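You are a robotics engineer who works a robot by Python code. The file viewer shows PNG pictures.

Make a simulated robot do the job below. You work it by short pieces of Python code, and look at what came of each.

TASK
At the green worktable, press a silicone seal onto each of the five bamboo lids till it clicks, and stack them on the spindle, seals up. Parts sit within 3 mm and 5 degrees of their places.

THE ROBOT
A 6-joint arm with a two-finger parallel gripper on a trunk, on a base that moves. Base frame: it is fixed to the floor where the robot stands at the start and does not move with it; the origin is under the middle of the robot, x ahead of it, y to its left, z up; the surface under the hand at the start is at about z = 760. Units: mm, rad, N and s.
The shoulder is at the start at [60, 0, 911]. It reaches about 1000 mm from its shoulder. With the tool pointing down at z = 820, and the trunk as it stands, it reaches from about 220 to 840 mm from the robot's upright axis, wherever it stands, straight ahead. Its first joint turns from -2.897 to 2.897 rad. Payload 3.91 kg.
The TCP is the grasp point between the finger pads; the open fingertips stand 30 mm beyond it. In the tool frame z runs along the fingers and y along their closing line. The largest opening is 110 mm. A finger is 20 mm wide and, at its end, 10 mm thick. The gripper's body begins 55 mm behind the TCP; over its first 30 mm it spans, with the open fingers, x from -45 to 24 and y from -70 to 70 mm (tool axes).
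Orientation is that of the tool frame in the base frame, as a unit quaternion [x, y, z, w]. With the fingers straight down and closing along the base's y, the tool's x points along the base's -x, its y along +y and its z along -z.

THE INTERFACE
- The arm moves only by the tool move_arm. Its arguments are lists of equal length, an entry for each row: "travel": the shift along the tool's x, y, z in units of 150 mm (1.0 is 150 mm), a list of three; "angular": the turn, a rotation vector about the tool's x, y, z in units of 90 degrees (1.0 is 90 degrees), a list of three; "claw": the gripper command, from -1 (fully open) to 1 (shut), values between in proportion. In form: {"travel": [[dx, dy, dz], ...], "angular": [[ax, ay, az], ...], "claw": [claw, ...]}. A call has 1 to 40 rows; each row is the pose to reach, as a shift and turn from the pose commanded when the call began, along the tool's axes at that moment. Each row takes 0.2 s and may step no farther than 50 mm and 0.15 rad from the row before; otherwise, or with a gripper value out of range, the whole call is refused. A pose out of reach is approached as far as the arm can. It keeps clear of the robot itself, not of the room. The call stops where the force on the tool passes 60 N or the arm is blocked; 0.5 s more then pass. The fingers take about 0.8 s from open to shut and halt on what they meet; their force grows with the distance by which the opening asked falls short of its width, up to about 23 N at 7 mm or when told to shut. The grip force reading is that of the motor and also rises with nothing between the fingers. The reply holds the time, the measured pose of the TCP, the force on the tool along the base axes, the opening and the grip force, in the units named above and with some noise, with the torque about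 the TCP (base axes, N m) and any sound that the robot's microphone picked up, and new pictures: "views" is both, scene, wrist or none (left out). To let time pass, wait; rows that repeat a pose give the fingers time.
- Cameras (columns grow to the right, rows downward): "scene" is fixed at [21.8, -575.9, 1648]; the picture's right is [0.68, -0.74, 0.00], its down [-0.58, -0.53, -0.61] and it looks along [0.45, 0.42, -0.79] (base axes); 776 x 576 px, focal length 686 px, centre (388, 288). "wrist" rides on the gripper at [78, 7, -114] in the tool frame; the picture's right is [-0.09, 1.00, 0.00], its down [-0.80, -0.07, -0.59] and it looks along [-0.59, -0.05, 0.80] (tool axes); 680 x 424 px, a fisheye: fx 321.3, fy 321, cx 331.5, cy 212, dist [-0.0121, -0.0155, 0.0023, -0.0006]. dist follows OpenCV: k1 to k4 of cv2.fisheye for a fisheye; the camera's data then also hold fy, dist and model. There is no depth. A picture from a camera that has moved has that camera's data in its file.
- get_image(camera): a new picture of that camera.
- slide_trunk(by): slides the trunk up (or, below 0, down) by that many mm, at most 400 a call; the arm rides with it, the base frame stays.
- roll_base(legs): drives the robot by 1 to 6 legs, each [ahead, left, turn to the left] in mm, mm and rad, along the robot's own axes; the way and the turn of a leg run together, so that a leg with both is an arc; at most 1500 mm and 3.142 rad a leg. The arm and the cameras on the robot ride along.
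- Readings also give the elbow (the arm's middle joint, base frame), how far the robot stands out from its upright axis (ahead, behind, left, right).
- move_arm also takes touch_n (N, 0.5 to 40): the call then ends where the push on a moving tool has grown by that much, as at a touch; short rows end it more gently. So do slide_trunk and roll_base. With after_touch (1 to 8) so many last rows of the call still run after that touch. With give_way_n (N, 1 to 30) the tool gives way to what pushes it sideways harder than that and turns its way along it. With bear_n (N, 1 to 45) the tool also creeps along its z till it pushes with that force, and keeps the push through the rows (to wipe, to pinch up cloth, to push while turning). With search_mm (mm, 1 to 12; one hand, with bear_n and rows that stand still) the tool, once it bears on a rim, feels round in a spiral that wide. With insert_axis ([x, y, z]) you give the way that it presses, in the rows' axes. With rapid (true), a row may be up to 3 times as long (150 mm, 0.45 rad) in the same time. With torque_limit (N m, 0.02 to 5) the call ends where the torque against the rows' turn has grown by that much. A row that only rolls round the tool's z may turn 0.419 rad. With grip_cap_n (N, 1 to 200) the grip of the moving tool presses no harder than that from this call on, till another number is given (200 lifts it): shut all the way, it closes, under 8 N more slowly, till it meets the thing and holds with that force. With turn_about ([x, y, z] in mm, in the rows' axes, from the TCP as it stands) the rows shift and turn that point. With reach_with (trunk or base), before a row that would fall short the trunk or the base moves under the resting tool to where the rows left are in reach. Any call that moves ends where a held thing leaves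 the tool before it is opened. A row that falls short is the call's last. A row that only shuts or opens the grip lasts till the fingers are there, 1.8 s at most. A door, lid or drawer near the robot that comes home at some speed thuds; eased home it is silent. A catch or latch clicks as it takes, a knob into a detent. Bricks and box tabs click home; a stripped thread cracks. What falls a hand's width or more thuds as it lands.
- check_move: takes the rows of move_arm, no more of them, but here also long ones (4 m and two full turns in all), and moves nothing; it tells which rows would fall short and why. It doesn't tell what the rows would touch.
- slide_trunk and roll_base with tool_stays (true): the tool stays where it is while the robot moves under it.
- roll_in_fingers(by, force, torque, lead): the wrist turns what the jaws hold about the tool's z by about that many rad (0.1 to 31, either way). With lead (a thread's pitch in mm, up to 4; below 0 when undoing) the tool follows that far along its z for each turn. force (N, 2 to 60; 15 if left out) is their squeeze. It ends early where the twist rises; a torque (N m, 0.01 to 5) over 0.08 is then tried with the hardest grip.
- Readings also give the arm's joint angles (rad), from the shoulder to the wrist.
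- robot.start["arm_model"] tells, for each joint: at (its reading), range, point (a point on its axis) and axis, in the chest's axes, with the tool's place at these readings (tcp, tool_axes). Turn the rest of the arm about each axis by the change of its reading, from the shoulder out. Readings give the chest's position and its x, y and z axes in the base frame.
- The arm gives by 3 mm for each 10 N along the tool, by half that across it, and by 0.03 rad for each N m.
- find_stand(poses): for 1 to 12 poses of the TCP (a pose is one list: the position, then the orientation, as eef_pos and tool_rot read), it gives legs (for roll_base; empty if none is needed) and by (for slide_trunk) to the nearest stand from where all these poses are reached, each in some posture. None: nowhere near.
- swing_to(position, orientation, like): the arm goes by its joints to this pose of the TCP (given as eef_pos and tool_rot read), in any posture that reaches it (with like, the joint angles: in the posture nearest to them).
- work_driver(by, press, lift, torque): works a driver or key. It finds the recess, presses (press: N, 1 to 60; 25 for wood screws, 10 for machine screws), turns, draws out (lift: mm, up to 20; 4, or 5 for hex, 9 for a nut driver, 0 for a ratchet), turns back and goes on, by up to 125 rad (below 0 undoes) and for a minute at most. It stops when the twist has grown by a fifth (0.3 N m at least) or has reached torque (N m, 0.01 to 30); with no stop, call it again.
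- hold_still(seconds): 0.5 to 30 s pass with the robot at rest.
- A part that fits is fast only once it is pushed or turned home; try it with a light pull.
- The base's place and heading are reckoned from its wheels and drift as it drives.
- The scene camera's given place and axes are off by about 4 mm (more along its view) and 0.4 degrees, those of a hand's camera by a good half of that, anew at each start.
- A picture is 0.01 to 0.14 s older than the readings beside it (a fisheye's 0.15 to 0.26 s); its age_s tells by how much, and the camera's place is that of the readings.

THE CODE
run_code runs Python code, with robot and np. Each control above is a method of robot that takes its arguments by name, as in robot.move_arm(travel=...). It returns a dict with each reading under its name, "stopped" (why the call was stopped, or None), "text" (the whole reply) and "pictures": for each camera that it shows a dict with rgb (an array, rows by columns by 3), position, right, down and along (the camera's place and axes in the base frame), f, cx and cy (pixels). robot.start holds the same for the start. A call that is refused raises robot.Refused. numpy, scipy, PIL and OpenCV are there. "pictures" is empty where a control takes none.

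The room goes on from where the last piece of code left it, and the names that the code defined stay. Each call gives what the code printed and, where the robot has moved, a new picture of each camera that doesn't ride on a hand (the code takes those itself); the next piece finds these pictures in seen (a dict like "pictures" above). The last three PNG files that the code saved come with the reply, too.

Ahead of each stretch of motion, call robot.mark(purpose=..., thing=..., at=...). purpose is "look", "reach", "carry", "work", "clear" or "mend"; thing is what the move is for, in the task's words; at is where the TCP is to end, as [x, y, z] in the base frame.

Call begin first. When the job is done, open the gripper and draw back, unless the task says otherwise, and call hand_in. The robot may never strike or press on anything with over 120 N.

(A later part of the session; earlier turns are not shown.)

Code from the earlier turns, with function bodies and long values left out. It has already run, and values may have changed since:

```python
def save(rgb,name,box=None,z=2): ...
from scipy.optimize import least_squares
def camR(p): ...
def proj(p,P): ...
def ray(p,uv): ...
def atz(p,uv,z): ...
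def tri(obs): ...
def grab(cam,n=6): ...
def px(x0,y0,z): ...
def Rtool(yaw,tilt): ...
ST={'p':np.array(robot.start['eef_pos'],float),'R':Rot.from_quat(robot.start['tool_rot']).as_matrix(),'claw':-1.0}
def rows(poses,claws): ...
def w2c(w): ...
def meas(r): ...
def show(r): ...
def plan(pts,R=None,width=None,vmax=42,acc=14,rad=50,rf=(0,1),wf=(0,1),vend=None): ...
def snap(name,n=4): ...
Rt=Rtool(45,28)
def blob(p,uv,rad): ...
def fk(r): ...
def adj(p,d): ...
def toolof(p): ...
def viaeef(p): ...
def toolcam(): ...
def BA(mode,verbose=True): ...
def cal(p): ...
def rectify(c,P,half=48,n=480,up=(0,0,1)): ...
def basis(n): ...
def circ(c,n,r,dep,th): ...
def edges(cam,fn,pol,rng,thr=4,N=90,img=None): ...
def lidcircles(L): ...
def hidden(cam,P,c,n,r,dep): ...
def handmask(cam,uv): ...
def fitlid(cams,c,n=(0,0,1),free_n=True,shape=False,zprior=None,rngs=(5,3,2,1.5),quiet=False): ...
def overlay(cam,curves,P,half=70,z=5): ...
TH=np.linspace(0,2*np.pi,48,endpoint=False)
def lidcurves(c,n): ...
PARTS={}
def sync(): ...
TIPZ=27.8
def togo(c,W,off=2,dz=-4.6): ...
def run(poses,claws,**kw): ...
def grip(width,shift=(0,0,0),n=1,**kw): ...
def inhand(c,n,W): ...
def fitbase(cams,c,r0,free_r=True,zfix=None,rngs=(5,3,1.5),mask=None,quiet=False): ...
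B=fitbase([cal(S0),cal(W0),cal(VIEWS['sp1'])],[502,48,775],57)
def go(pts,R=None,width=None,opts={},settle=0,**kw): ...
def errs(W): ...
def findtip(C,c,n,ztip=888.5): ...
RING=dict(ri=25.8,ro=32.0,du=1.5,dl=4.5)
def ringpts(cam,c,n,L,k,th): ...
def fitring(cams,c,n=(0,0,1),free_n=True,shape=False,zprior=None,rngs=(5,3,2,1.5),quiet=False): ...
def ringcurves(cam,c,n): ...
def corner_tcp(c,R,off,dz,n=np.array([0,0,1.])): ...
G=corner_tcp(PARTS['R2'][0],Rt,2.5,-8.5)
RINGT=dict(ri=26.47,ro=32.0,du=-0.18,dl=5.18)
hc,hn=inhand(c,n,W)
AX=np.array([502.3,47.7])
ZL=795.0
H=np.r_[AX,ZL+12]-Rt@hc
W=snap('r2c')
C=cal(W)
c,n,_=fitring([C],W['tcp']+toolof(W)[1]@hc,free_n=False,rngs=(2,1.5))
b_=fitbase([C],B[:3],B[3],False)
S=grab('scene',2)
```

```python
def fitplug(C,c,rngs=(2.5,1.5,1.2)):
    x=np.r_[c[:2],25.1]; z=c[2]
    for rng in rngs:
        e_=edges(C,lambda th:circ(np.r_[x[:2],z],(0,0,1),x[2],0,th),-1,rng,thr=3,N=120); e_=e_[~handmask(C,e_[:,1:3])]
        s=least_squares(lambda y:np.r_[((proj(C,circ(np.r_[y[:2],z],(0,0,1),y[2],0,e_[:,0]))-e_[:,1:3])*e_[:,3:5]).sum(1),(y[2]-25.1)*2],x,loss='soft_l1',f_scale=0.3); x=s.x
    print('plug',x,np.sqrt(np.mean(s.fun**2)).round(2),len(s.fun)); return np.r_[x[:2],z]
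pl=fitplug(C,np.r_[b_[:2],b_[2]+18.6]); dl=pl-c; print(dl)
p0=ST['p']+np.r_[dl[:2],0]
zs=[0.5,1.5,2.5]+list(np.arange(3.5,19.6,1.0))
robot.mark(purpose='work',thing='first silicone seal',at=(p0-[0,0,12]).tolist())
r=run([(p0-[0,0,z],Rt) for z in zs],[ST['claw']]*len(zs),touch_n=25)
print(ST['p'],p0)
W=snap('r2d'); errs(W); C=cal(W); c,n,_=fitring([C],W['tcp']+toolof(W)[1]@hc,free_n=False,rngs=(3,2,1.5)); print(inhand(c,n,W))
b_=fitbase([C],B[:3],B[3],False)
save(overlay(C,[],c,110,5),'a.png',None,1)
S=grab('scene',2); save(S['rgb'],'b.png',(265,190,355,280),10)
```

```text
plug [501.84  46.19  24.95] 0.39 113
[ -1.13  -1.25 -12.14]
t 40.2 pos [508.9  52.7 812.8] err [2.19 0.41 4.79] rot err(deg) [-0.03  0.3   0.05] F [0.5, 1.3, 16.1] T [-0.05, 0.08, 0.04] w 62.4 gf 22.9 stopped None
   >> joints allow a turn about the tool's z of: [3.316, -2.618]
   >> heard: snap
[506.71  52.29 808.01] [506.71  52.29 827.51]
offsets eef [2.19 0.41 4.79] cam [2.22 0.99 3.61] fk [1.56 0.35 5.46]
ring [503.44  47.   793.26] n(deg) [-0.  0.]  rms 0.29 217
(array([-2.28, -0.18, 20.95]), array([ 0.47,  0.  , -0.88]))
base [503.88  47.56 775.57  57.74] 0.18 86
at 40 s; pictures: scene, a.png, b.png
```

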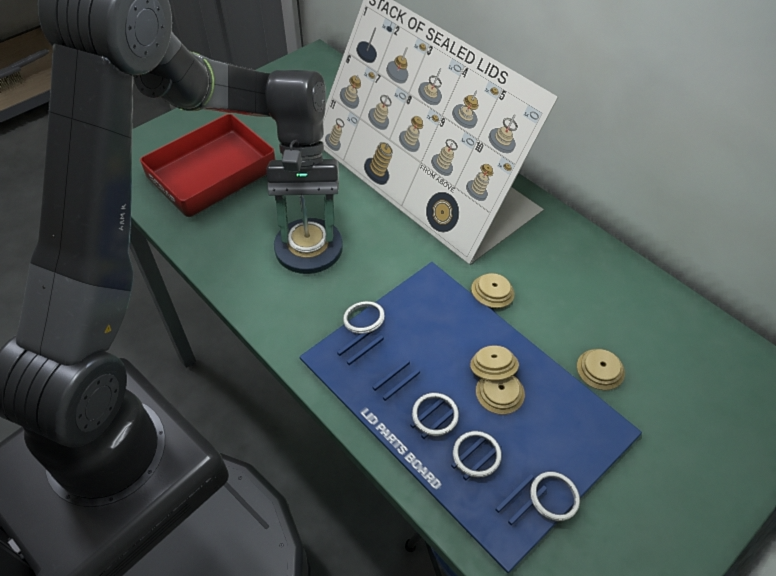

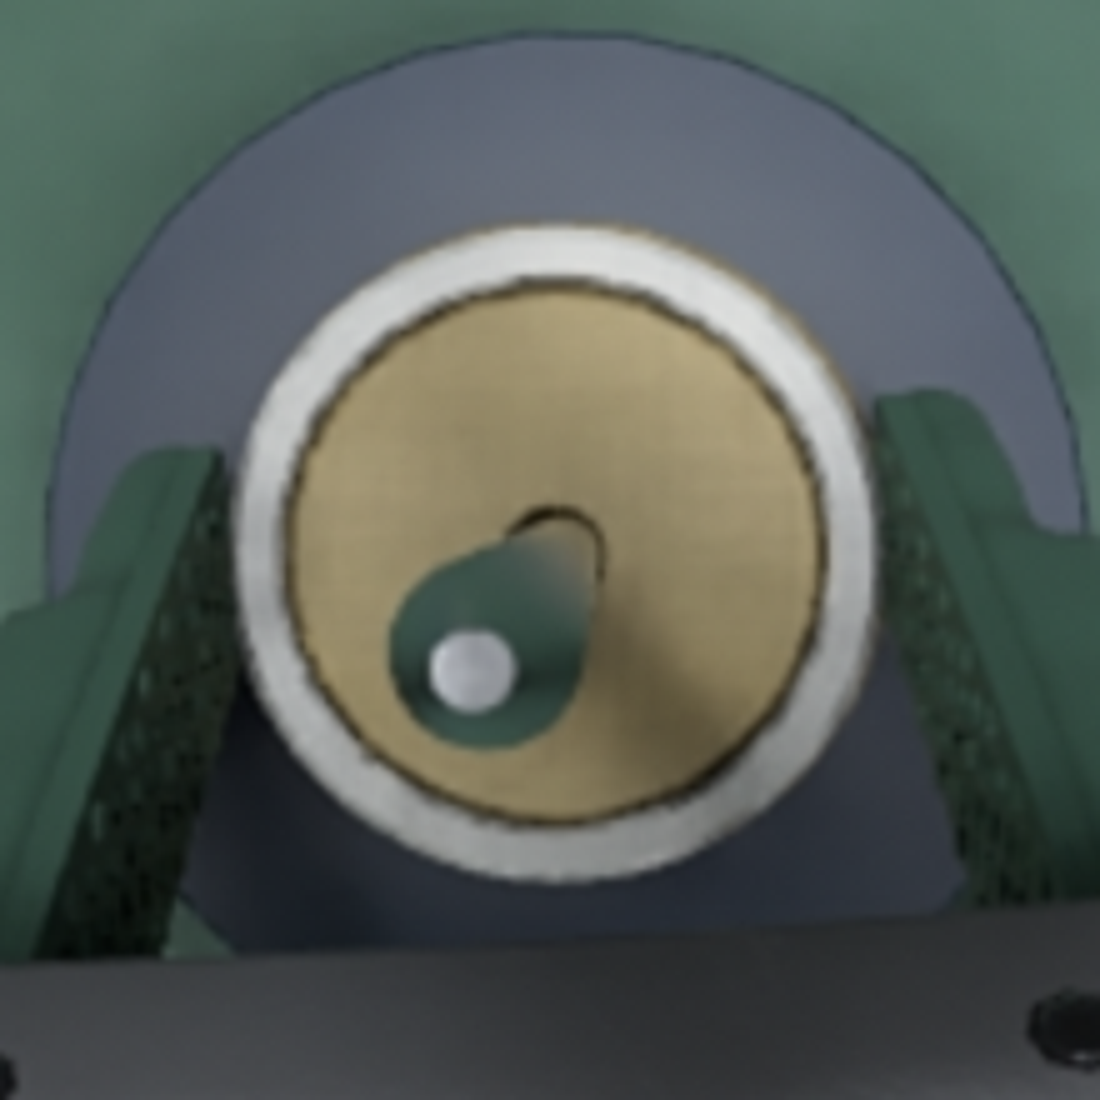

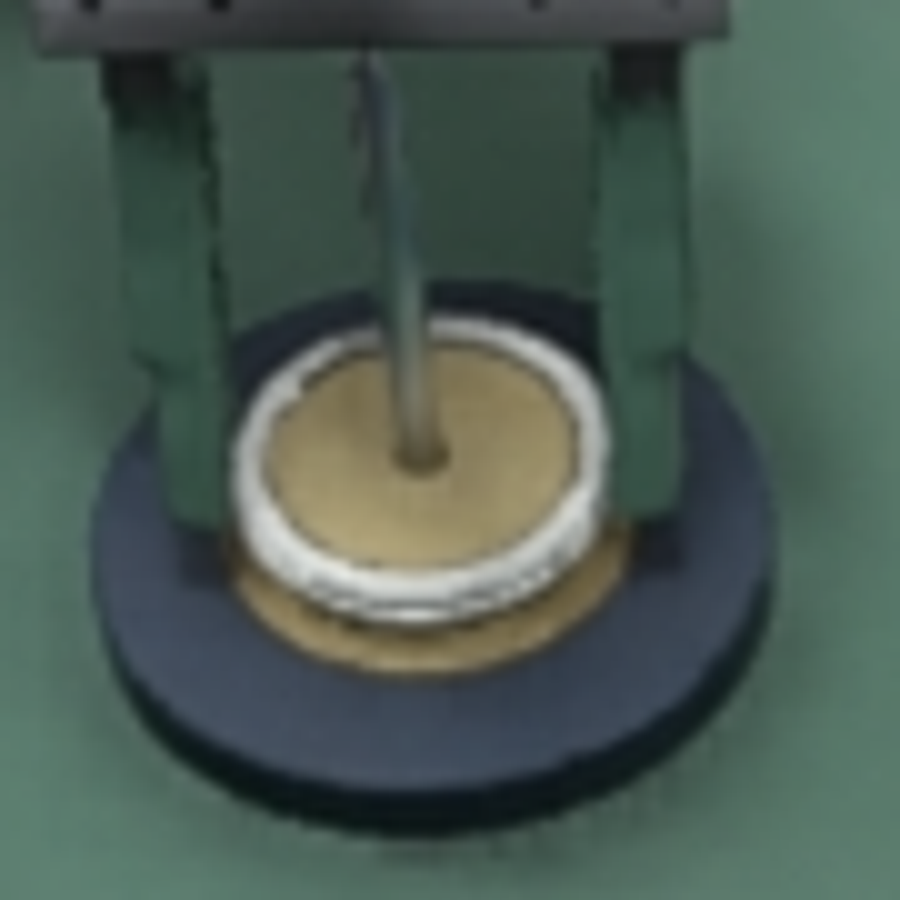

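```python
pl0=fitplug(C,c); print('plug r at ring height before pull')
r=go([ST['p']+[0.9,0.7,9.5]],Rt,acc=5,settle=1)
W=snap('r2e'); errs(W); C=cal(W); c,n,_=fitring([C],W['tcp']+toolof(W)[1]@hc,free_n=False,rngs=(3,2,1.5)); print(inhand(c,n,W))
b_=fitbase([C],B[:3],B[3],False); fitplug(C,c); print('ring over base',c[2]-b_[2])
Sp=S; S=grab('scene',2); save(np.hstack([Sp['rgb'][190:280,265:355],S['rgb'][190:280,265:355]]),'b.png',None,8)
```

```text
plug [503.41  46.94  25.27] 0.21 121
plug r at ring height before pull
t 41.1 pos [508.9  52.6 816.3] err [ 1.29 -0.39 -1.21] rot err(deg) [ 0.17  0.23 -0.24] F [0.7, 0.2, -1.2] T [0.01, -0.01, -0.03] w 62.3 gf 22.3 stopped None
   >> joints allow a turn about the tool's z of: [3.316, -2.618]
offsets eef [ 1.29 -0.39 -1.21] cam [ 0.01  0.34 -1.07] fk [ 0.48 -0.21  0.83]
ring [503.4   47.03 797.06] n(deg) [ 0. -0.]  rms 0.29 220
(array([-2.14, -0.13, 20.66]), array([ 0.47,  0.  , -0.88]))
base [503.53  47.63 778.08  57.74] 0.16 86
plug [503.39  46.96  25.26] 0.21 121
ring over base 18.978455555020332
at 41 s; pictures: scene, b.png
```

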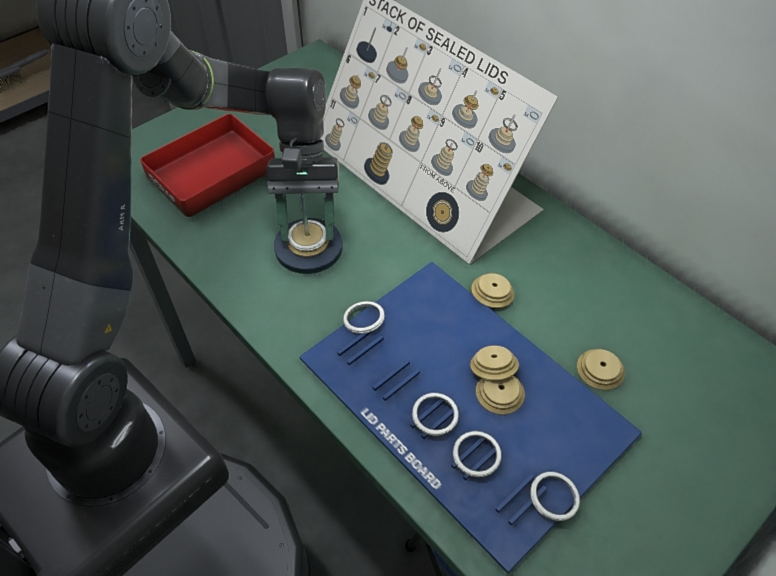

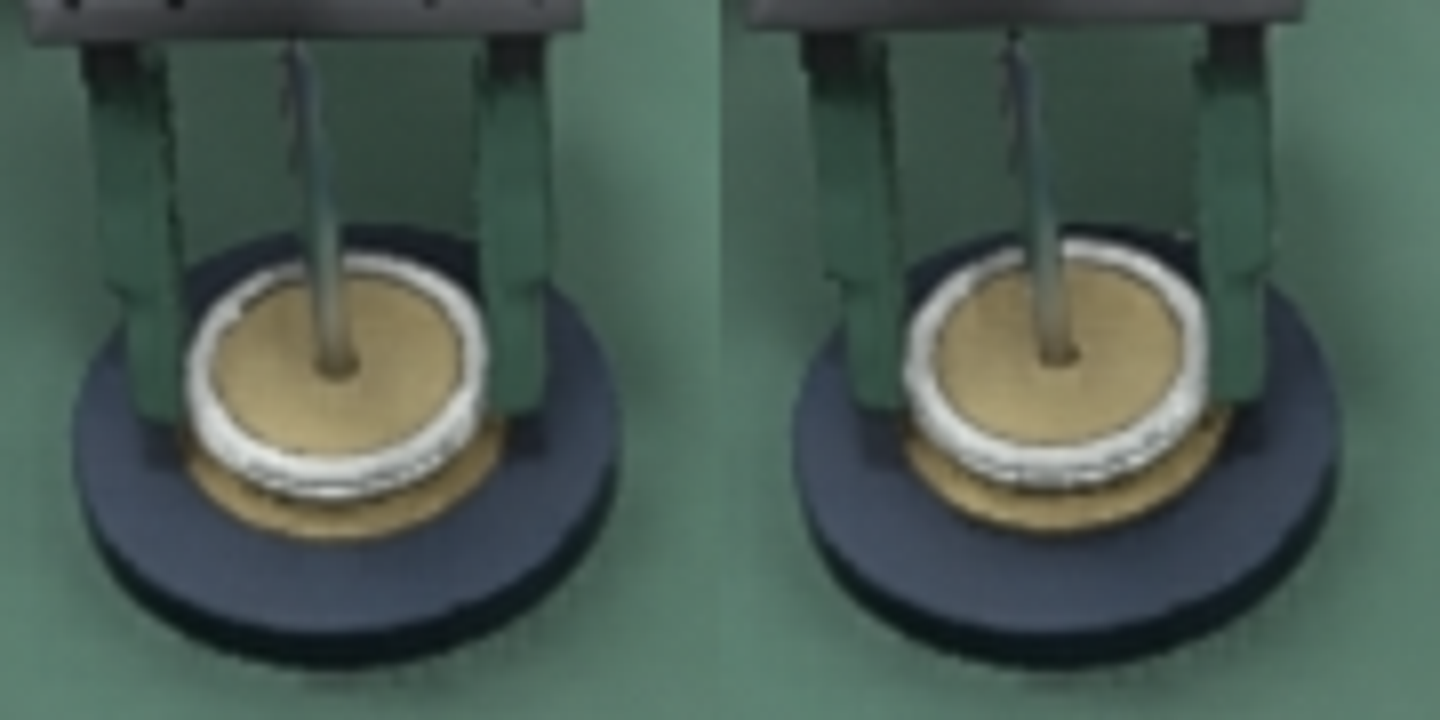

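```python
def setdown(dz,width):
    p=ST['p']; R=ST['R']; return run([(p-[0,0,dz*0.55],R),(p-[0,0,dz],R),(p-[0,0,dz],R)],[ST['claw'],ST['claw'],w2c(width)])
robot.mark(purpose='clear',thing='first silicone seal',at=(ST['p']+[0,0,125]).tolist())
r=setdown(4.6,74)
G=corner_tcp(PARTS['L5'][0],Rt,2,-4.6); print(G)
robot.mark(purpose='reach',thing='second bamboo lid',at=G.tolist())
r=go([np.r_[ST['p'][:2],968],G+[-8,30,130],G+[0,0,10]],Rt,width=57,rad=[42,70],wf=(0.3,0.7),settle=3)
W=snap('l5a'); errs(W); C=cal(W); c,n,_=fitlid([C],PARTS['L5'][0]); c,_,_=fitlid([C],c,free_n=False)
print('to go',togo(c,W))
save(overlay(C,lidcurves(c,n),c,120,4),'a.png',None,1)
```

```text
t 42.2 pos [507.7  53.5 812.3] err [ 0.09  0.51 -0.61] rot err(deg) [ 0.03  0.29 -0.23] F [1.0, -0.6, 0.2] T [0.01, -0.03, 0.02] w 74.2 gf 0.0 stopped None
   >> joints allow a turn about the tool's z of: [3.316, -2.618]
[ 638.99 -440.85  803.23]
t 47.9 pos [ 641.6 -441.9  813.7] err [ 2.61 -1.05  0.47] rot err(deg) [ 0.18 -0.   -0.09] F [0.2, 0.3, 0.1] T [-0.02, -0.03, 0.01] w 57.4 gf 0.2 stopped None
   >> mean force: [0.15, 0.15, 0.07]
   >> joints allow a turn about the tool's z of: [4.189, -1.745]
offsets eef [ 2.61 -1.05  0.47] cam [ 1.54 -0.08 -1.01] fk [ 1.46 -2.06  0.88]
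lid [ 636.8  -446.11  779.36] n(deg) [0.   0.25]  rms 0.21 191
lid [ 636.79 -446.18  779.35] n(deg) [0. 0.]  rms 0.21 191
to go [-0.13  0.27 -9.92]
at 48 s; pictures: scene, a.png
```

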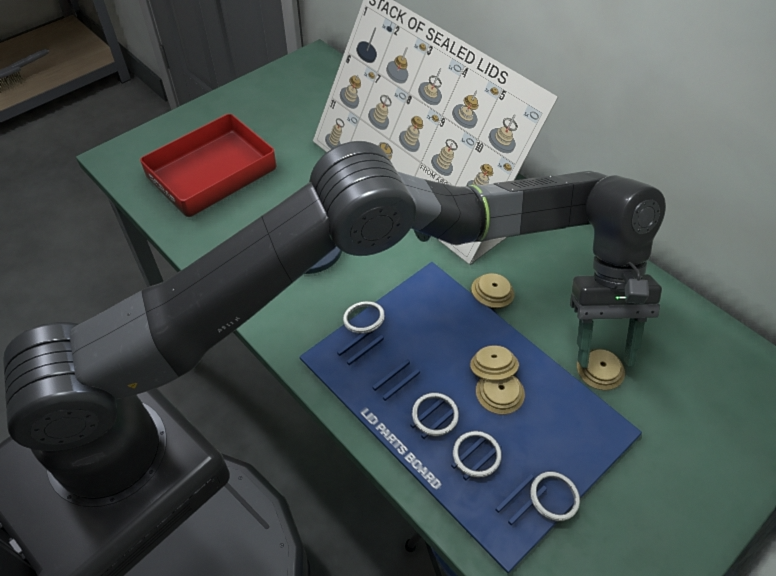

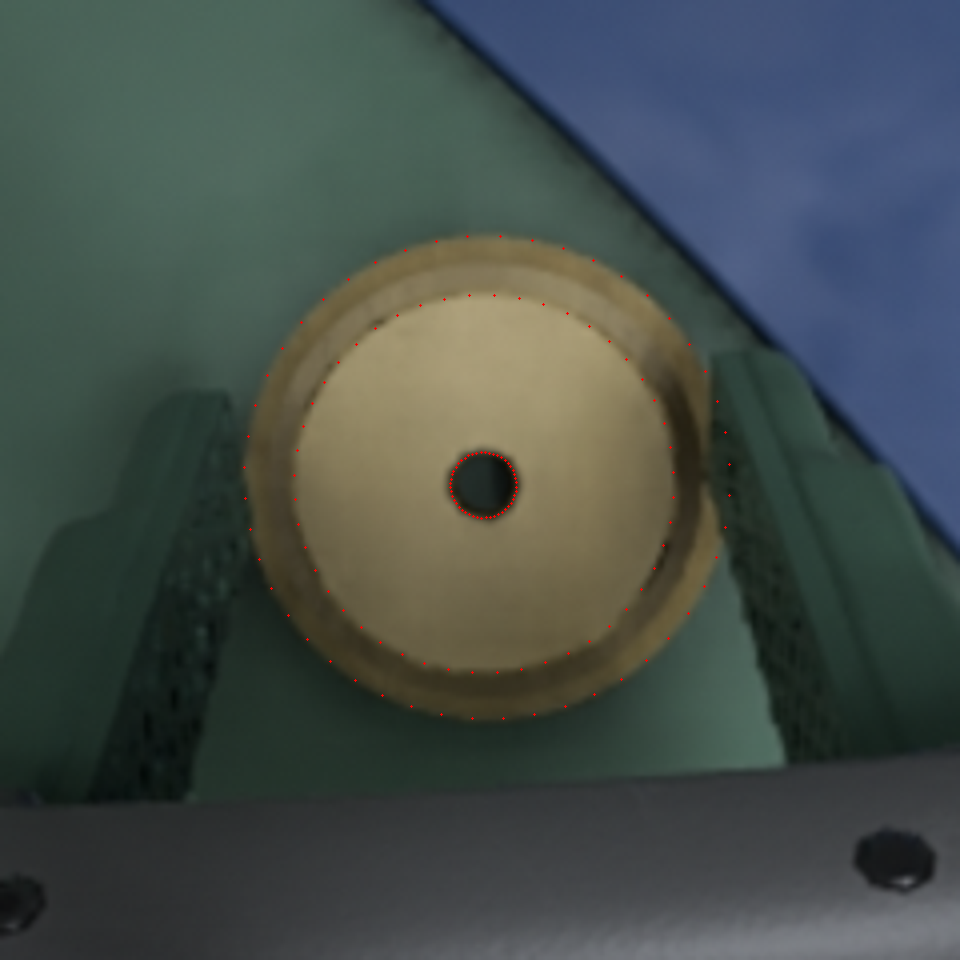

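```python
def pick(dl,width,R=None):
    ps,cl=plan([ST['p']+dl],R,None,acc=4); ps=ps+[ps[-1]]*2; cl=cl+[cl[-1],w2c(width)]; return run(ps,cl)
r=pick(togo(c,W),38)
W=snap('l5b'); errs(W); C=cal(W); c,n,_=fitlid([C],c); hc,hn=inhand(c,n,W); print(hc,hn,togo(c,W))
save(overlay(C,lidcurves(c,n),c,120,4),'a.png',None,1)
```

```text
t 49.6 pos [ 640.4 -440.8  803.7] err [ 1.54 -0.22  0.39] rot err(deg) [0.26 0.18 0.02] F [-0.2, 0.3, 0.2] T [-0.01, 0.0, 0.02] w 48.9 gf 22.6 stopped None
   >> mean force: [-0.29, 0.18, 0.14]
   >> joints allow a turn about the tool's z of: [4.189, -1.745]
offsets eef [ 1.54 -0.22  0.39] cam [ 3.14  0.1  -1.21] fk [ 1.91 -0.8   0.39]
lid [ 634.67 -446.47  779.63] n(deg) [0.11 0.31]  rms 0.23 162
[-4.1  -0.02 25.05] [ 0.46  0.01 -0.89] [-1.03 -1.09  0.35]
at 50 s; pictures: scene, a.png
```

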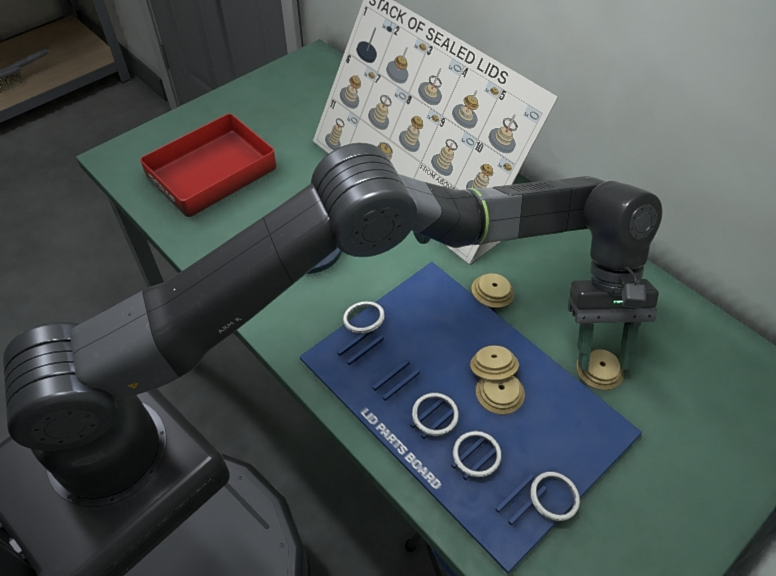

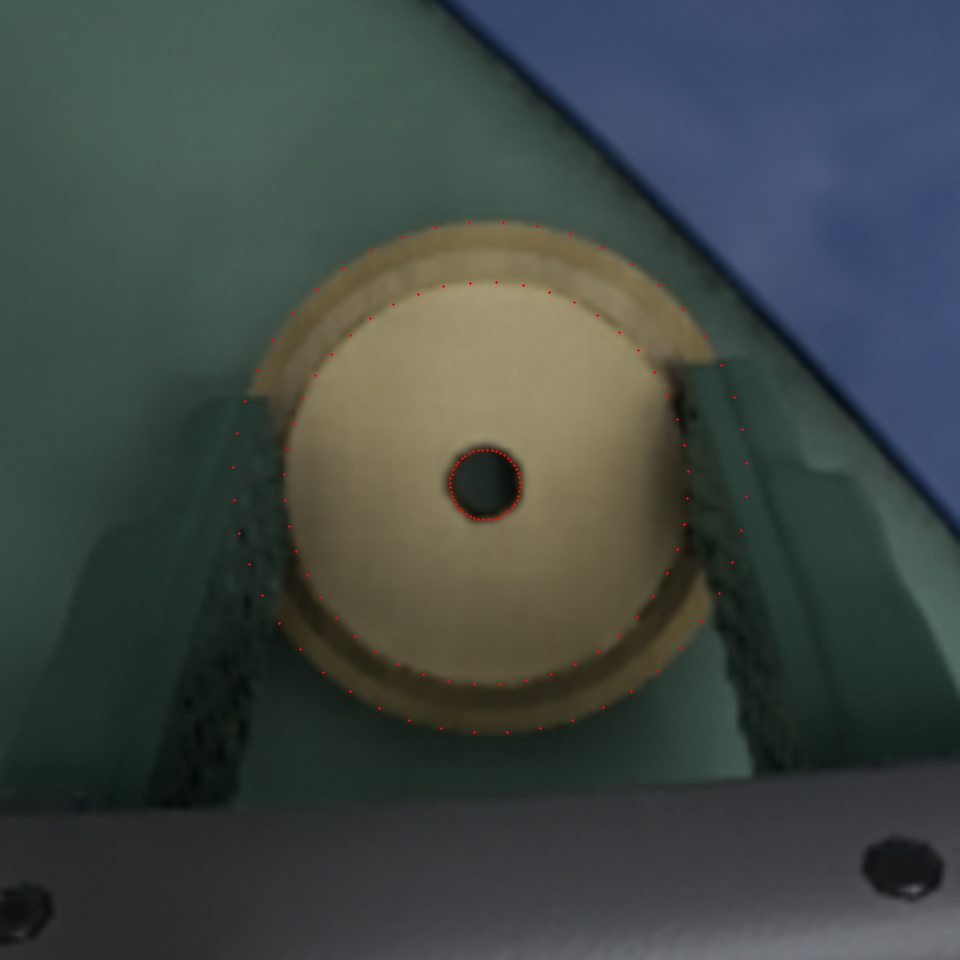

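```python
H=np.array([501.6,48.2,888.5+24])-Rt@hc; print(H)
robot.mark(purpose='carry',thing='second bamboo lid',at=(H-[0,0,99]).tolist())
r=go([ST['p']+[0,0,125],H+[0,0,16],H],Rt,rad=[62,8],settle=3)
def overrod(name):
    global W,C,c,n,S
    W=snap(name); errs(W); C=cal(W); R=toolof(W)[1]; c,n,_=fitlid([C],W['tcp']+R@hc,R@hn); print(inhand(c,n,W))
    dl=findtip(C,c,n); print('tip offset',dl)
    save(np.hstack([overlay(C,lidcurves(c,n),c,100,4),overlay(C,[circ(c,n,4.5,c[2]-888.5,TH[::4])],c,20,20)]),'a.png',None,1)
    S=grab('scene',2); save(S['rgb'],'b.png',(250,130,360,280),6); fitbase([cal(S)],B[:3],B[3],False,B[2])
    return dl
dl=overrod('l5c')
```

```text
[507.34  53.97 936.54]
t 54.7 pos [507.7  54.  935.5] err [ 0.36  0.03 -1.04] rot err(deg) [0.26 0.18 0.02] F [0.0, 0.6, -0.3] T [0.02, -0.03, -0.01] w 48.9 gf 23.0 stopped None
   >> mean force: [-0.26, -0.09, -0.2]
   >> joints allow a turn about the tool's z of: [3.316, -2.618]
offsets eef [ 0.36  0.03 -1.04] cam [ 0.75  2.   -0.47] fk [ 0.65 -0.74 -1.15]
lid [502.1   48.   911.44] n(deg) [ 0.75 -0.55]  rms 0.26 158
(array([-4.02, -0.37, 25.1 ]), array([ 0.47, -0.01, -0.88]))
tip offset [ 0.38 -0.27 -0.  ]
base [502.72  48.56 776.57  57.74] 0.1 93
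at 55 s; pictures: scene, a.png, b.png
```

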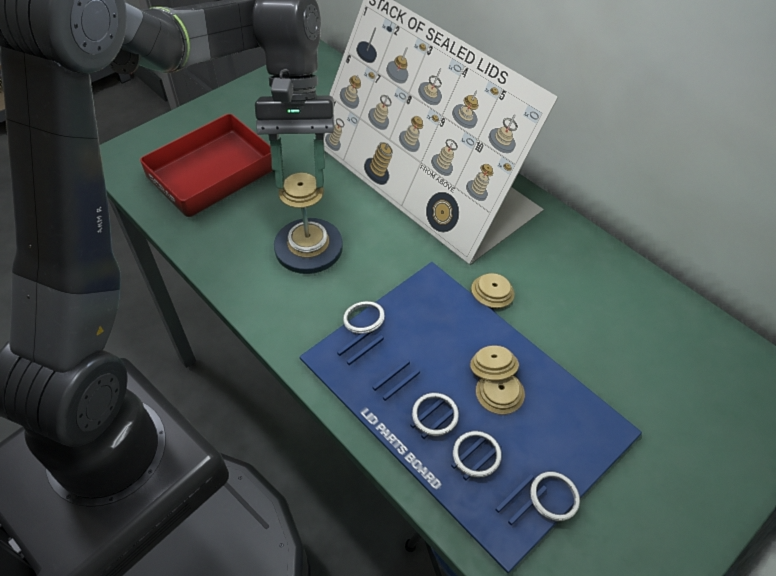

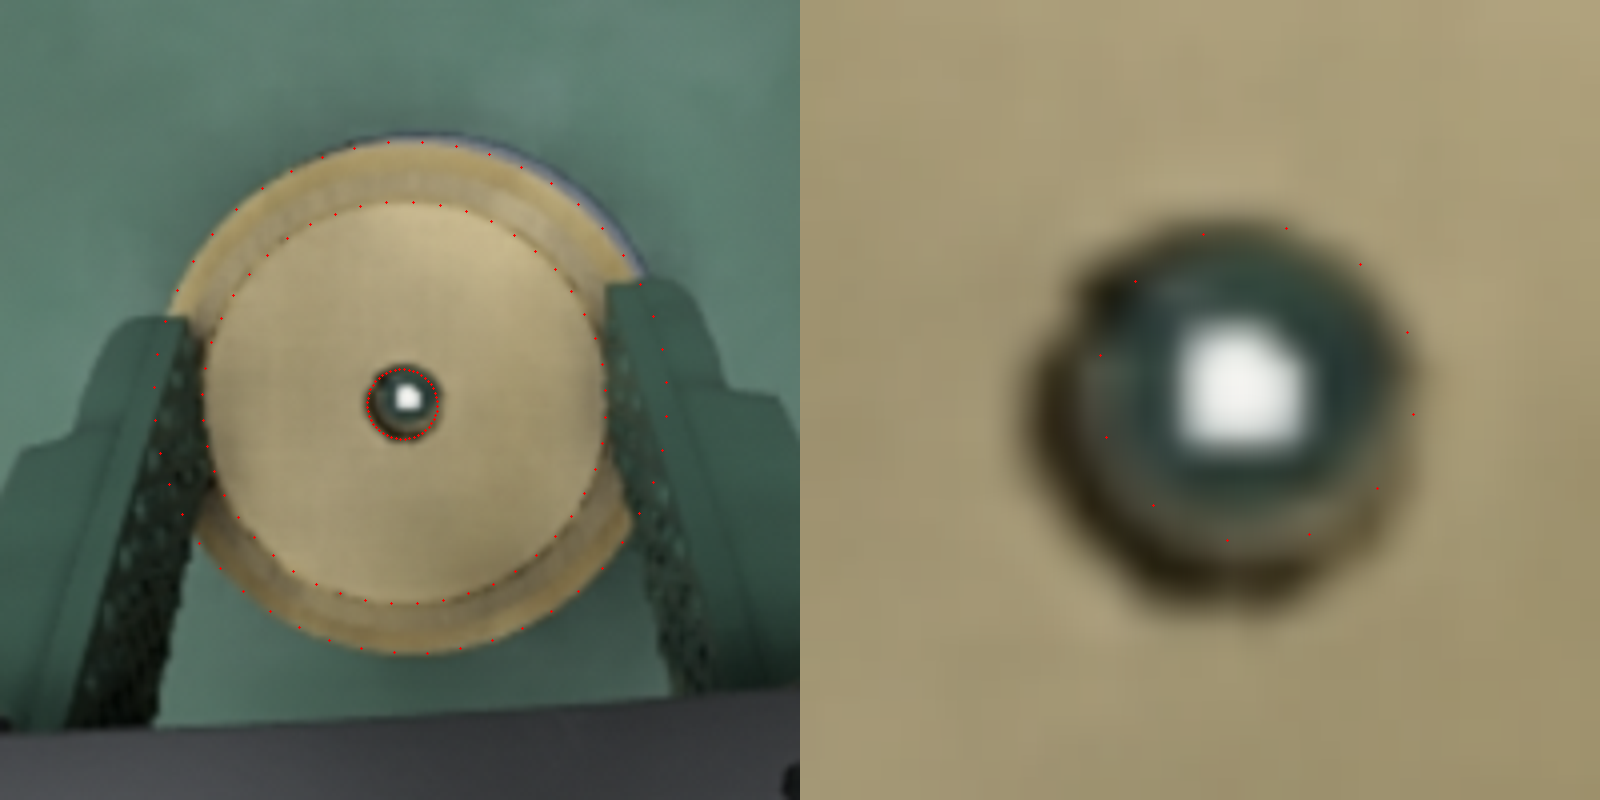

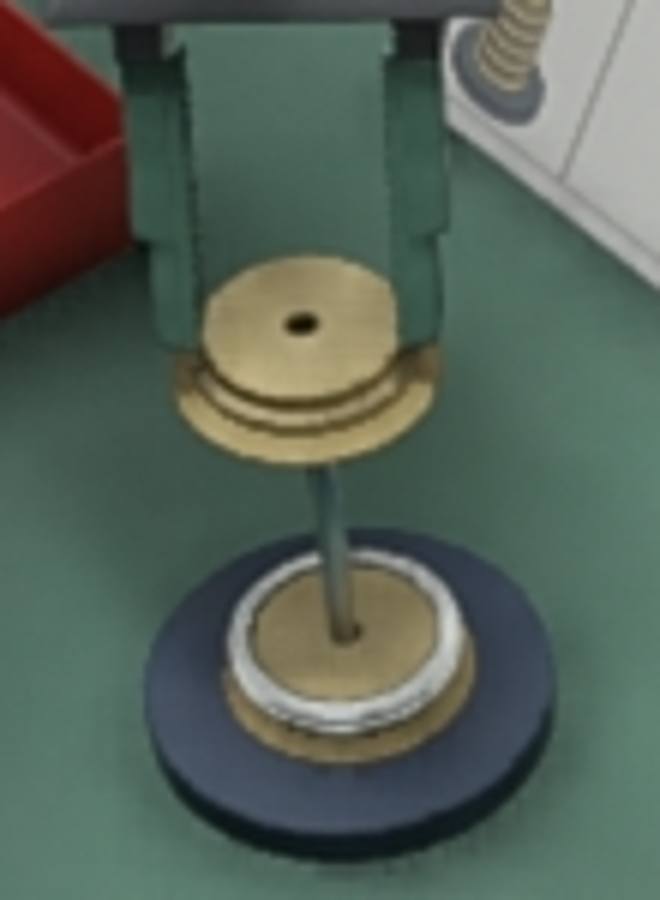

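```python
def slide(D,lat,name,touch=8):
    global W,C,c,n,S,b_
    p0=ST['p']+np.r_[lat[:2],0]; R=ST['R']
    zs=[1,3,6,9,13]+list(np.linspace(13,D-9,max(2,int(np.ceil((D-22)/5))+1))[1:])+[D-6,D-3.5]+list(np.arange(D-2,D+6,1.2))
    zs=[z for i,z in enumerate(zs) if i==0 or z>max(zs[:i])]
    r=run([(p0-[0,0,z],R) for z in zs],[ST['claw']]*len(zs),touch_n=touch); print('went down',p0[2]-ST['p'][2],'of',D)
    W=snap(name); errs(W); C=cal(W); R=toolof(W)[1]; c,n,_=fitlid([C],W['tcp']+R@hc,R@hn,rngs=(3,2,1.5)); print(inhand(c,n,W)); b_=fitbase([C],B[:3],B[3],False)
    save(W['rgb'],'a.png',(170,20,490,300),2.5)
    S=grab('scene',2); save(S['rgb'],'b.png',(260,160,360,280),7); fitbase([cal(S)],B[:3],B[3],False,B[2])
slide(98.5,np.zeros(3),'l5d')
```

```text
t 61.2 pos [507.4  53.1 836.4] err [ 0.06 -0.87  3.56] rot err(deg) [0.26 0.18 0.02] F [0.3, 0.2, -0.5] T [-0.01, -0.01, -0.01] w 48.9 gf 22.9 stopped stopped in row 30: the force on the tool changed by as much as was asked; the commanded pose now lies on the row's line, as far along as the tool got
   >> joints allow a turn about the tool's z of: [3.316, -2.618]
   >> stopped in row 30: the force on the tool changed by as much as was asked; the commanded pose now lies on the row's line, as far along as the tool got
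went down 100.14296524448616 of 98.5
offsets eef [ 0.06 -0.87  0.  ] cam [ 1.69 -0.45  0.66] fk [ 1.1  -0.68  0.72]
lid [501.75  47.05 812.36] n(deg) [ 0.31 -0.61]  rms 0.21 146
(array([-3.96, -0.34, 25.11]), array([ 0.47, -0.01, -0.88]))
base [501.58  47.71 775.15  57.74] 0.16 90
base [502.89  48.63 776.57  57.74] 0.23 54
at 61 s; pictures: scene, a.png, b.png
```

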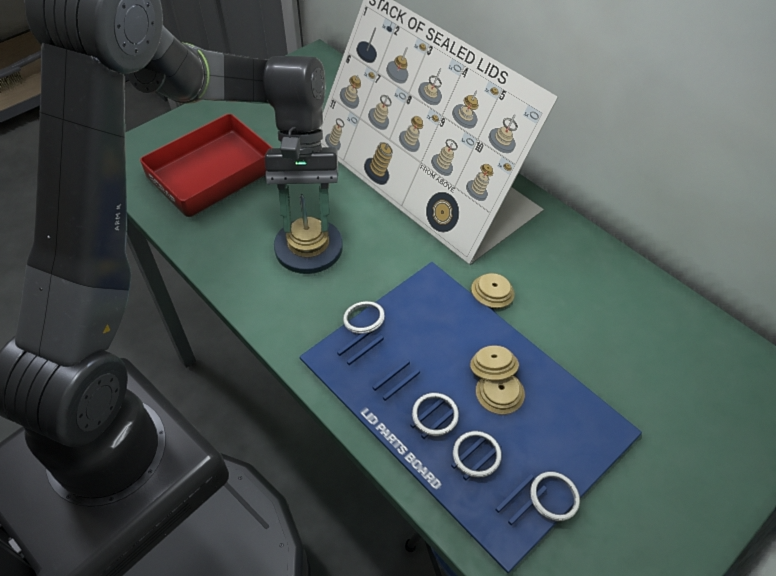

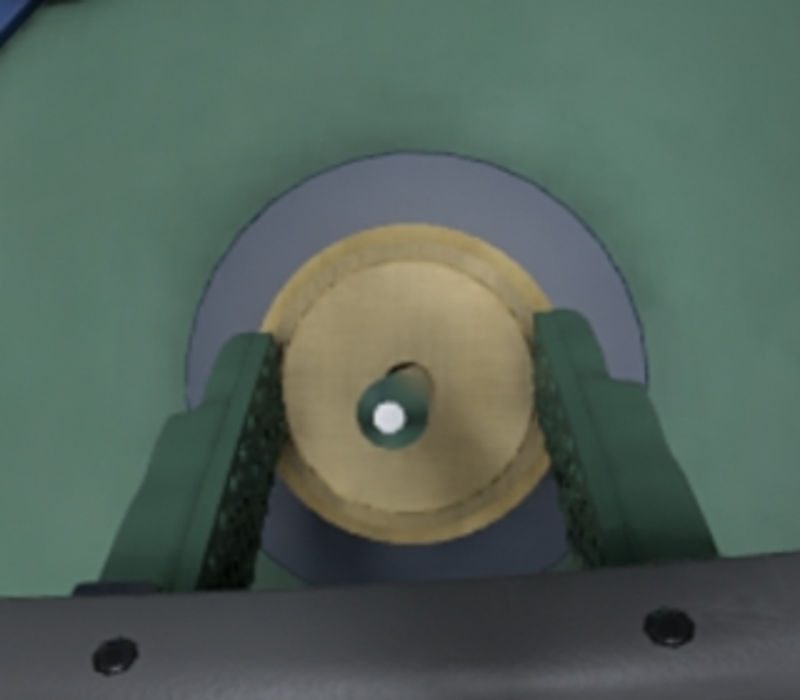

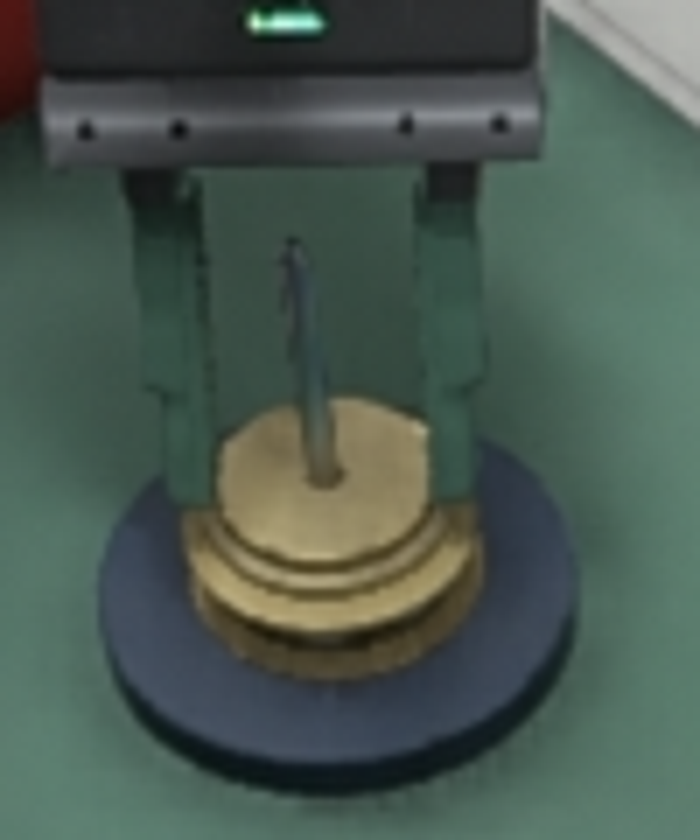

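```python
G=corner_tcp(PARTS['R3'][0],Rt,2.5,-8.0); print(G)
robot.mark(purpose='clear',thing='second bamboo lid',at=(ST['p']+[0,0,110]).tolist())
r=grip(62)
robot.mark(purpose='reach',thing='second silicone seal',at=G.tolist())
r=go([np.r_[ST['p'][:2],965],G+[10,30,130],G+[-0.3,0,17]],Rt,width=76,rad=[40,70],wf=(0,0.3),settle=2)
W=snap('r3a'); errs(W); C=cal(W); c,n,_=fitring([C],PARTS['R3'][0],free_n=False)
dl=corner_tcp(c,toolof(W)[1],2.5,-8.0)-W['tcp']; print('to go',dl)
save(overlay(C,ringcurves(C,c,n),c,120,3),'a.png',None,1)
```

```text
[ 408.12 -313.28  803.99]
t 61.9 pos [509.2  53.6 836.9] err [ 1.86 -0.37  0.5 ] rot err(deg) [0.26 0.18 0.02] F [0.4, 0.6, 0.4] T [0.05, -0.03, -0.01] w 62.2 gf 0.1 stopped None
   >> mean force: [0.24, 0.1, 0.64]
   >> joints allow a turn about the tool's z of: [3.316, -2.618]
t 66.4 pos [ 408.7 -313.8  821.5] err [ 0.88 -0.52  0.51] rot err(deg) [ 0.13  0.13 -0.06] F [-0.3, 0.6, 0.1] T [-0.02, -0.02, -0.01] w 76.9 gf 0.0 stopped None
   >> mean force: [0.15, 0.21, -0.18]
   >> joints allow a turn about the tool's z of: [3.84, -2.094]
offsets eef [ 0.88 -0.52  0.51] cam [ 0.51  0.13 -0.37] fk [ 1.64 -1.16  1.27]
ring [ 402.18 -319.24  782.08] n(deg) [ 0. -0.]  rms 0.25 239
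to go [ -1.31  -0.47 -18.42]
at 66 s; pictures: scene, a.png
```

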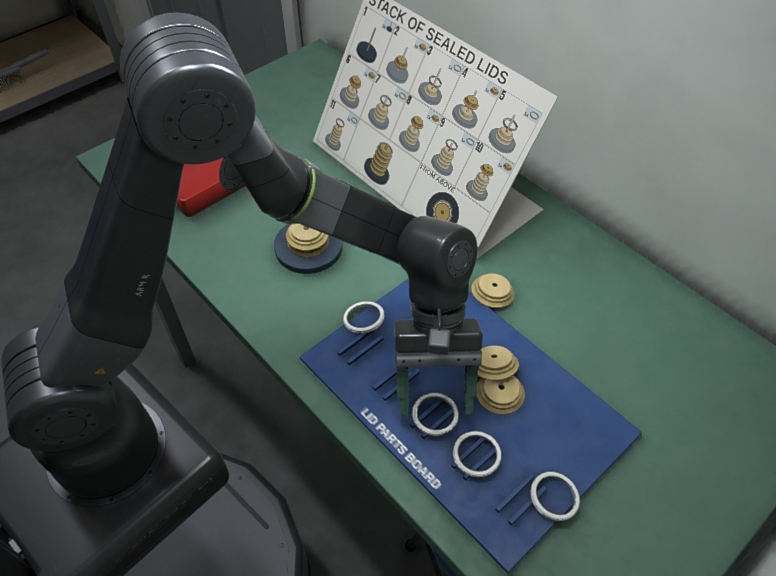

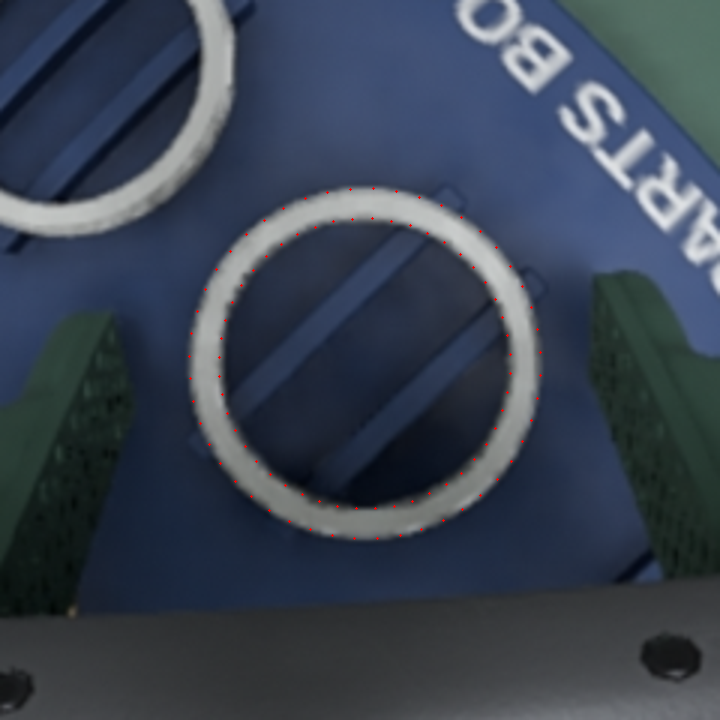

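```python
dl[2]=-17.4
r=pick(dl,50); assert 60<r['width']<65
W=snap('r3b'); C=cal(W); c,n,_=fitring([C],c,free_n=False); hc,hn=inhand(c,n,W); print(hc,hn)
def carryring(k,thing,name,R=None,lift=135):
    global W,C,c,n,S,b_
    R=Rt if R is None else R
    H=np.r_[501.6,47.2,776+18.6*k+12]-R@hc; print(H)
    robot.mark(purpose='carry',thing=thing,at=(H-[0,0,12]).tolist())
    r=go([ST['p']+[0,0,lift],np.r_[H[:2],972],H],R,rad=[65,42],rf=(0.12,0.6),settle=3,acc=11)
    W=snap(name); errs(W); C=cal(W); c,n,_=fitring([C],W['tcp']+toolof(W)[1]@hc,free_n=False,rngs=(2,1.5)); print(inhand(c,n,W))
    b_=fitbase([C],B[:3],B[3],False)
    pl=fitplug(C,np.r_[b_[0],b_[1]-0.5,b_[2]+18.6*k]); print('offset',pl-c)
    save(overlay(C,ringcurves(C,c,n)+[circ(pl,(0,0,1),25.1,0,TH[::2])],c,100,4),'a.png',None,1)
    S=grab('scene',2); save(S['rgb'],'b.png',(260,170,360,280),7)
    return pl-c
dl=carryring(2,'second silicone seal','r3c')
```

```text
t 68.4 pos [ 407.4 -313.6  804.1] err [0.89 0.14 0.51] rot err(deg) [0.11 0.24 0.03] F [-0.8, -0.1, 0.7] T [-0.03, 0.03, -0.03] w 62.4 gf 22.9 stopped None
   >> mean force: [0.21, 0.09, 0.18]
   >> joints allow a turn about the tool's z of: [3.84, -2.094]
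ring [ 402.37 -318.57  782.82] n(deg) [-0. -0.]  rms 0.27 214
[-3.74 -0.04 22.11] [ 0.47  0.   -0.88]
[506.57  52.24 846.48]
t 73.3 pos [507.6  52.5 847.2] err [1.03 0.26 0.72] rot err(deg) [-0.02  0.19 -0.04] F [0.0, -0.3, 0.3] T [-0.01, 0.02, -0.01] w 62.4 gf 23.2 stopped None
   >> mean force: [0.14, -0.05, 0.1]
   >> joints allow a turn about the tool's z of: [3.316, -2.618]
offsets eef [1.03 0.26 0.72] cam [ 1.29 -0.99  0.68] fk [-0.14 -0.32  0.74]
ring [502.72  47.49 825.74] n(deg) [ 0. -0.]  rms 0.27 209
(array([-3.91, -0.12, 22.23]), array([ 0.47,  0.  , -0.88]))
base [504.17  47.82 776.48  57.74] 0.18 87
plug [503.63  46.88  25.26] 0.52 117
offset [  0.91  -0.61 -12.06]
at 73 s; pictures: scene, a.png, b.png
```

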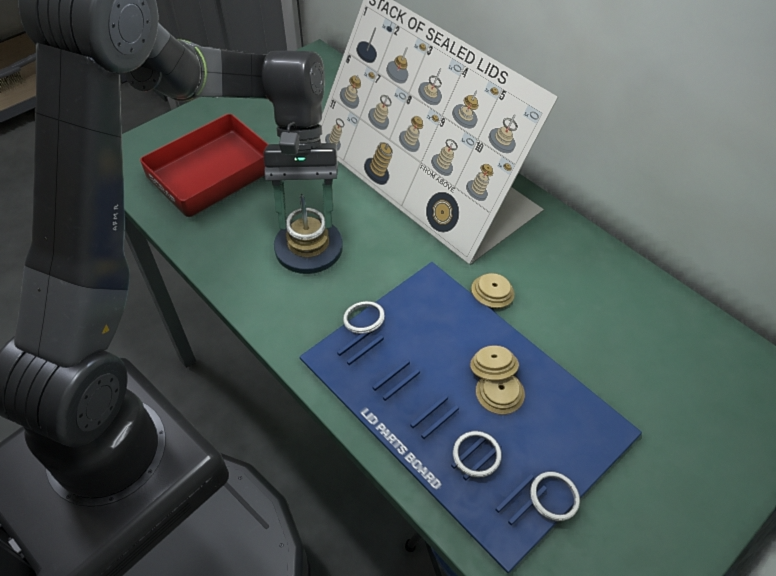

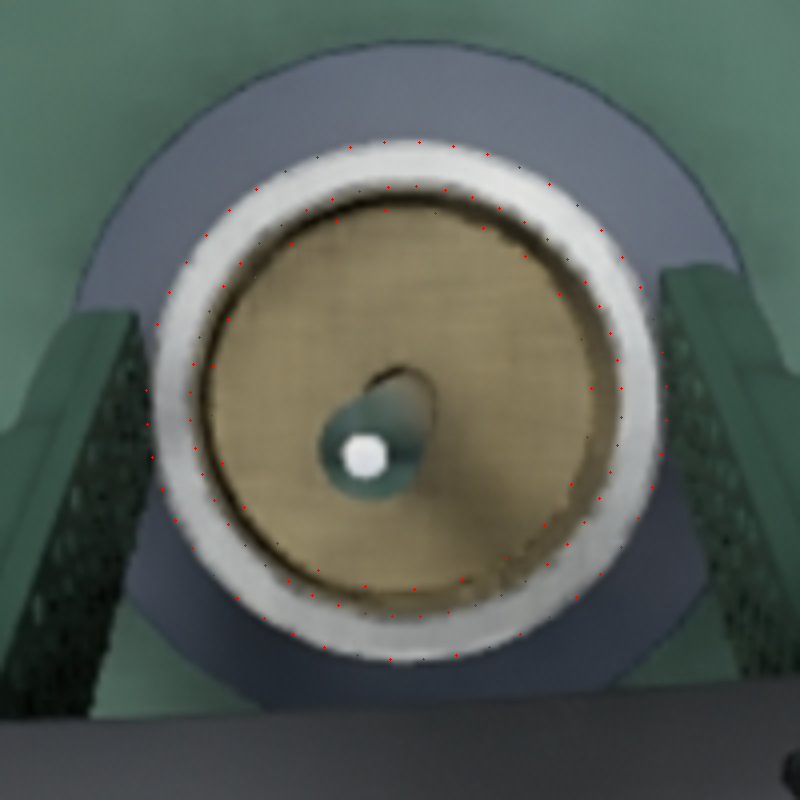

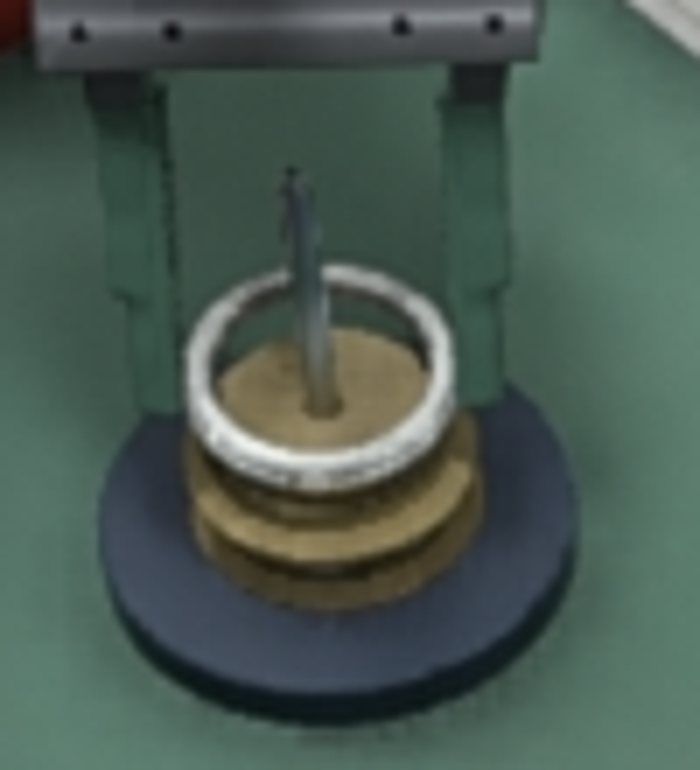

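```python
def press(dl,thing,name,gain=0.7):
    global W,C,c,n,S,b_
    p0=ST['p']+np.r_[dl[:2]*gain,0]; R=ST['R']; D=-dl[2]+7.5
    zs=[0.7,1.9,3.2]+list(np.linspace(4.4,D,int(round((D-4.4)/1.1))+1))
    robot.mark(purpose='work',thing=thing,at=(p0+[0,0,dl[2]-2]).tolist())
    r=run([(p0-[0,0,z],R) for z in zs],[ST['claw']]*len(zs),touch_n=25)
    W=snap(name); C=cal(W); c,n,_=fitring([C],W['tcp']+toolof(W)[1]@hc,free_n=False,rngs=(3,2,1.5)); print(inhand(c,n,W))
    b_=fitbase([C],B[:3],B[3],False); fitplug(C,c); print('ring over base',c[2]-b_[2])
    ia=[overlay(C,[],c,100,3.5)]; S=grab('scene',2); ib=[S['rgb'][175:280,262:352]]
    if 'snap' in r['text'] or 'click' in r['text']:
        z=meas(r)[0][2]*0.5+0.25*fk(r)[2]+0.25*toolof(W)[0][2]; ST['zseat']=z
        go([np.r_[ST['p'][:2]+0.3,z+4.5]],R,acc=5,settle=1)
        W=snap(name+'p'); C=cal(W); c,n,_=fitring([C],W['tcp']+toolof(W)[1]@hc,free_n=False,rngs=(3,2,1.5)); fitplug(C,c)
        ia.append(overlay(C,[],c,100,3.5)); S=grab('scene',2); ib.append(S['rgb'][175:280,262:352])
    save(np.hstack(ia),'a.png',None,1); save(np.hstack(ib),'b.png',None,8)
press(dl,'second silicone seal','r3d')
```

```text
t 77.1 pos [507.4  54.1 831.2] err [0.19 2.29 4.28] rot err(deg) [-0.32  0.06  0.03] F [0.3, 2.1, 12.8] T [-0.09, 0.03, 0.02] w 62.5 gf 23.1 stopped None
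   >> joints allow a turn about the tool's z of: [3.316, -2.618]
   >> heard: snap, pop
ring [502.3   48.69 811.32] n(deg) [ 0. -0.]  rms 0.27 223
(array([-2.82, -0.13, 21.04]), array([ 0.47, -0.  , -0.88]))
base [502.16  49.3  775.28  57.74] 0.15 87
plug [502.3   48.65  25.24] 0.19 121
ring over base 36.03596118219207
t 78.1 pos [508.5  52.4 837. ] err [0.99 0.29 0.75] rot err(deg) [ 0.03  0.08 -0.03] F [1.2, 2.2, -0.6] T [0.07, 0.0, 0.02] w 62.3 gf 23.0 stopped None
   >> joints allow a turn about the tool's z of: [3.316, -2.618]
   >> heard: snap
ring [503.35  47.13 817.33] n(deg) [ 0. -0.]  rms 0.27 218
plug [503.34  47.07  25.25] 0.19 121
at 78 s; pictures: scene, a.png, b.png
```

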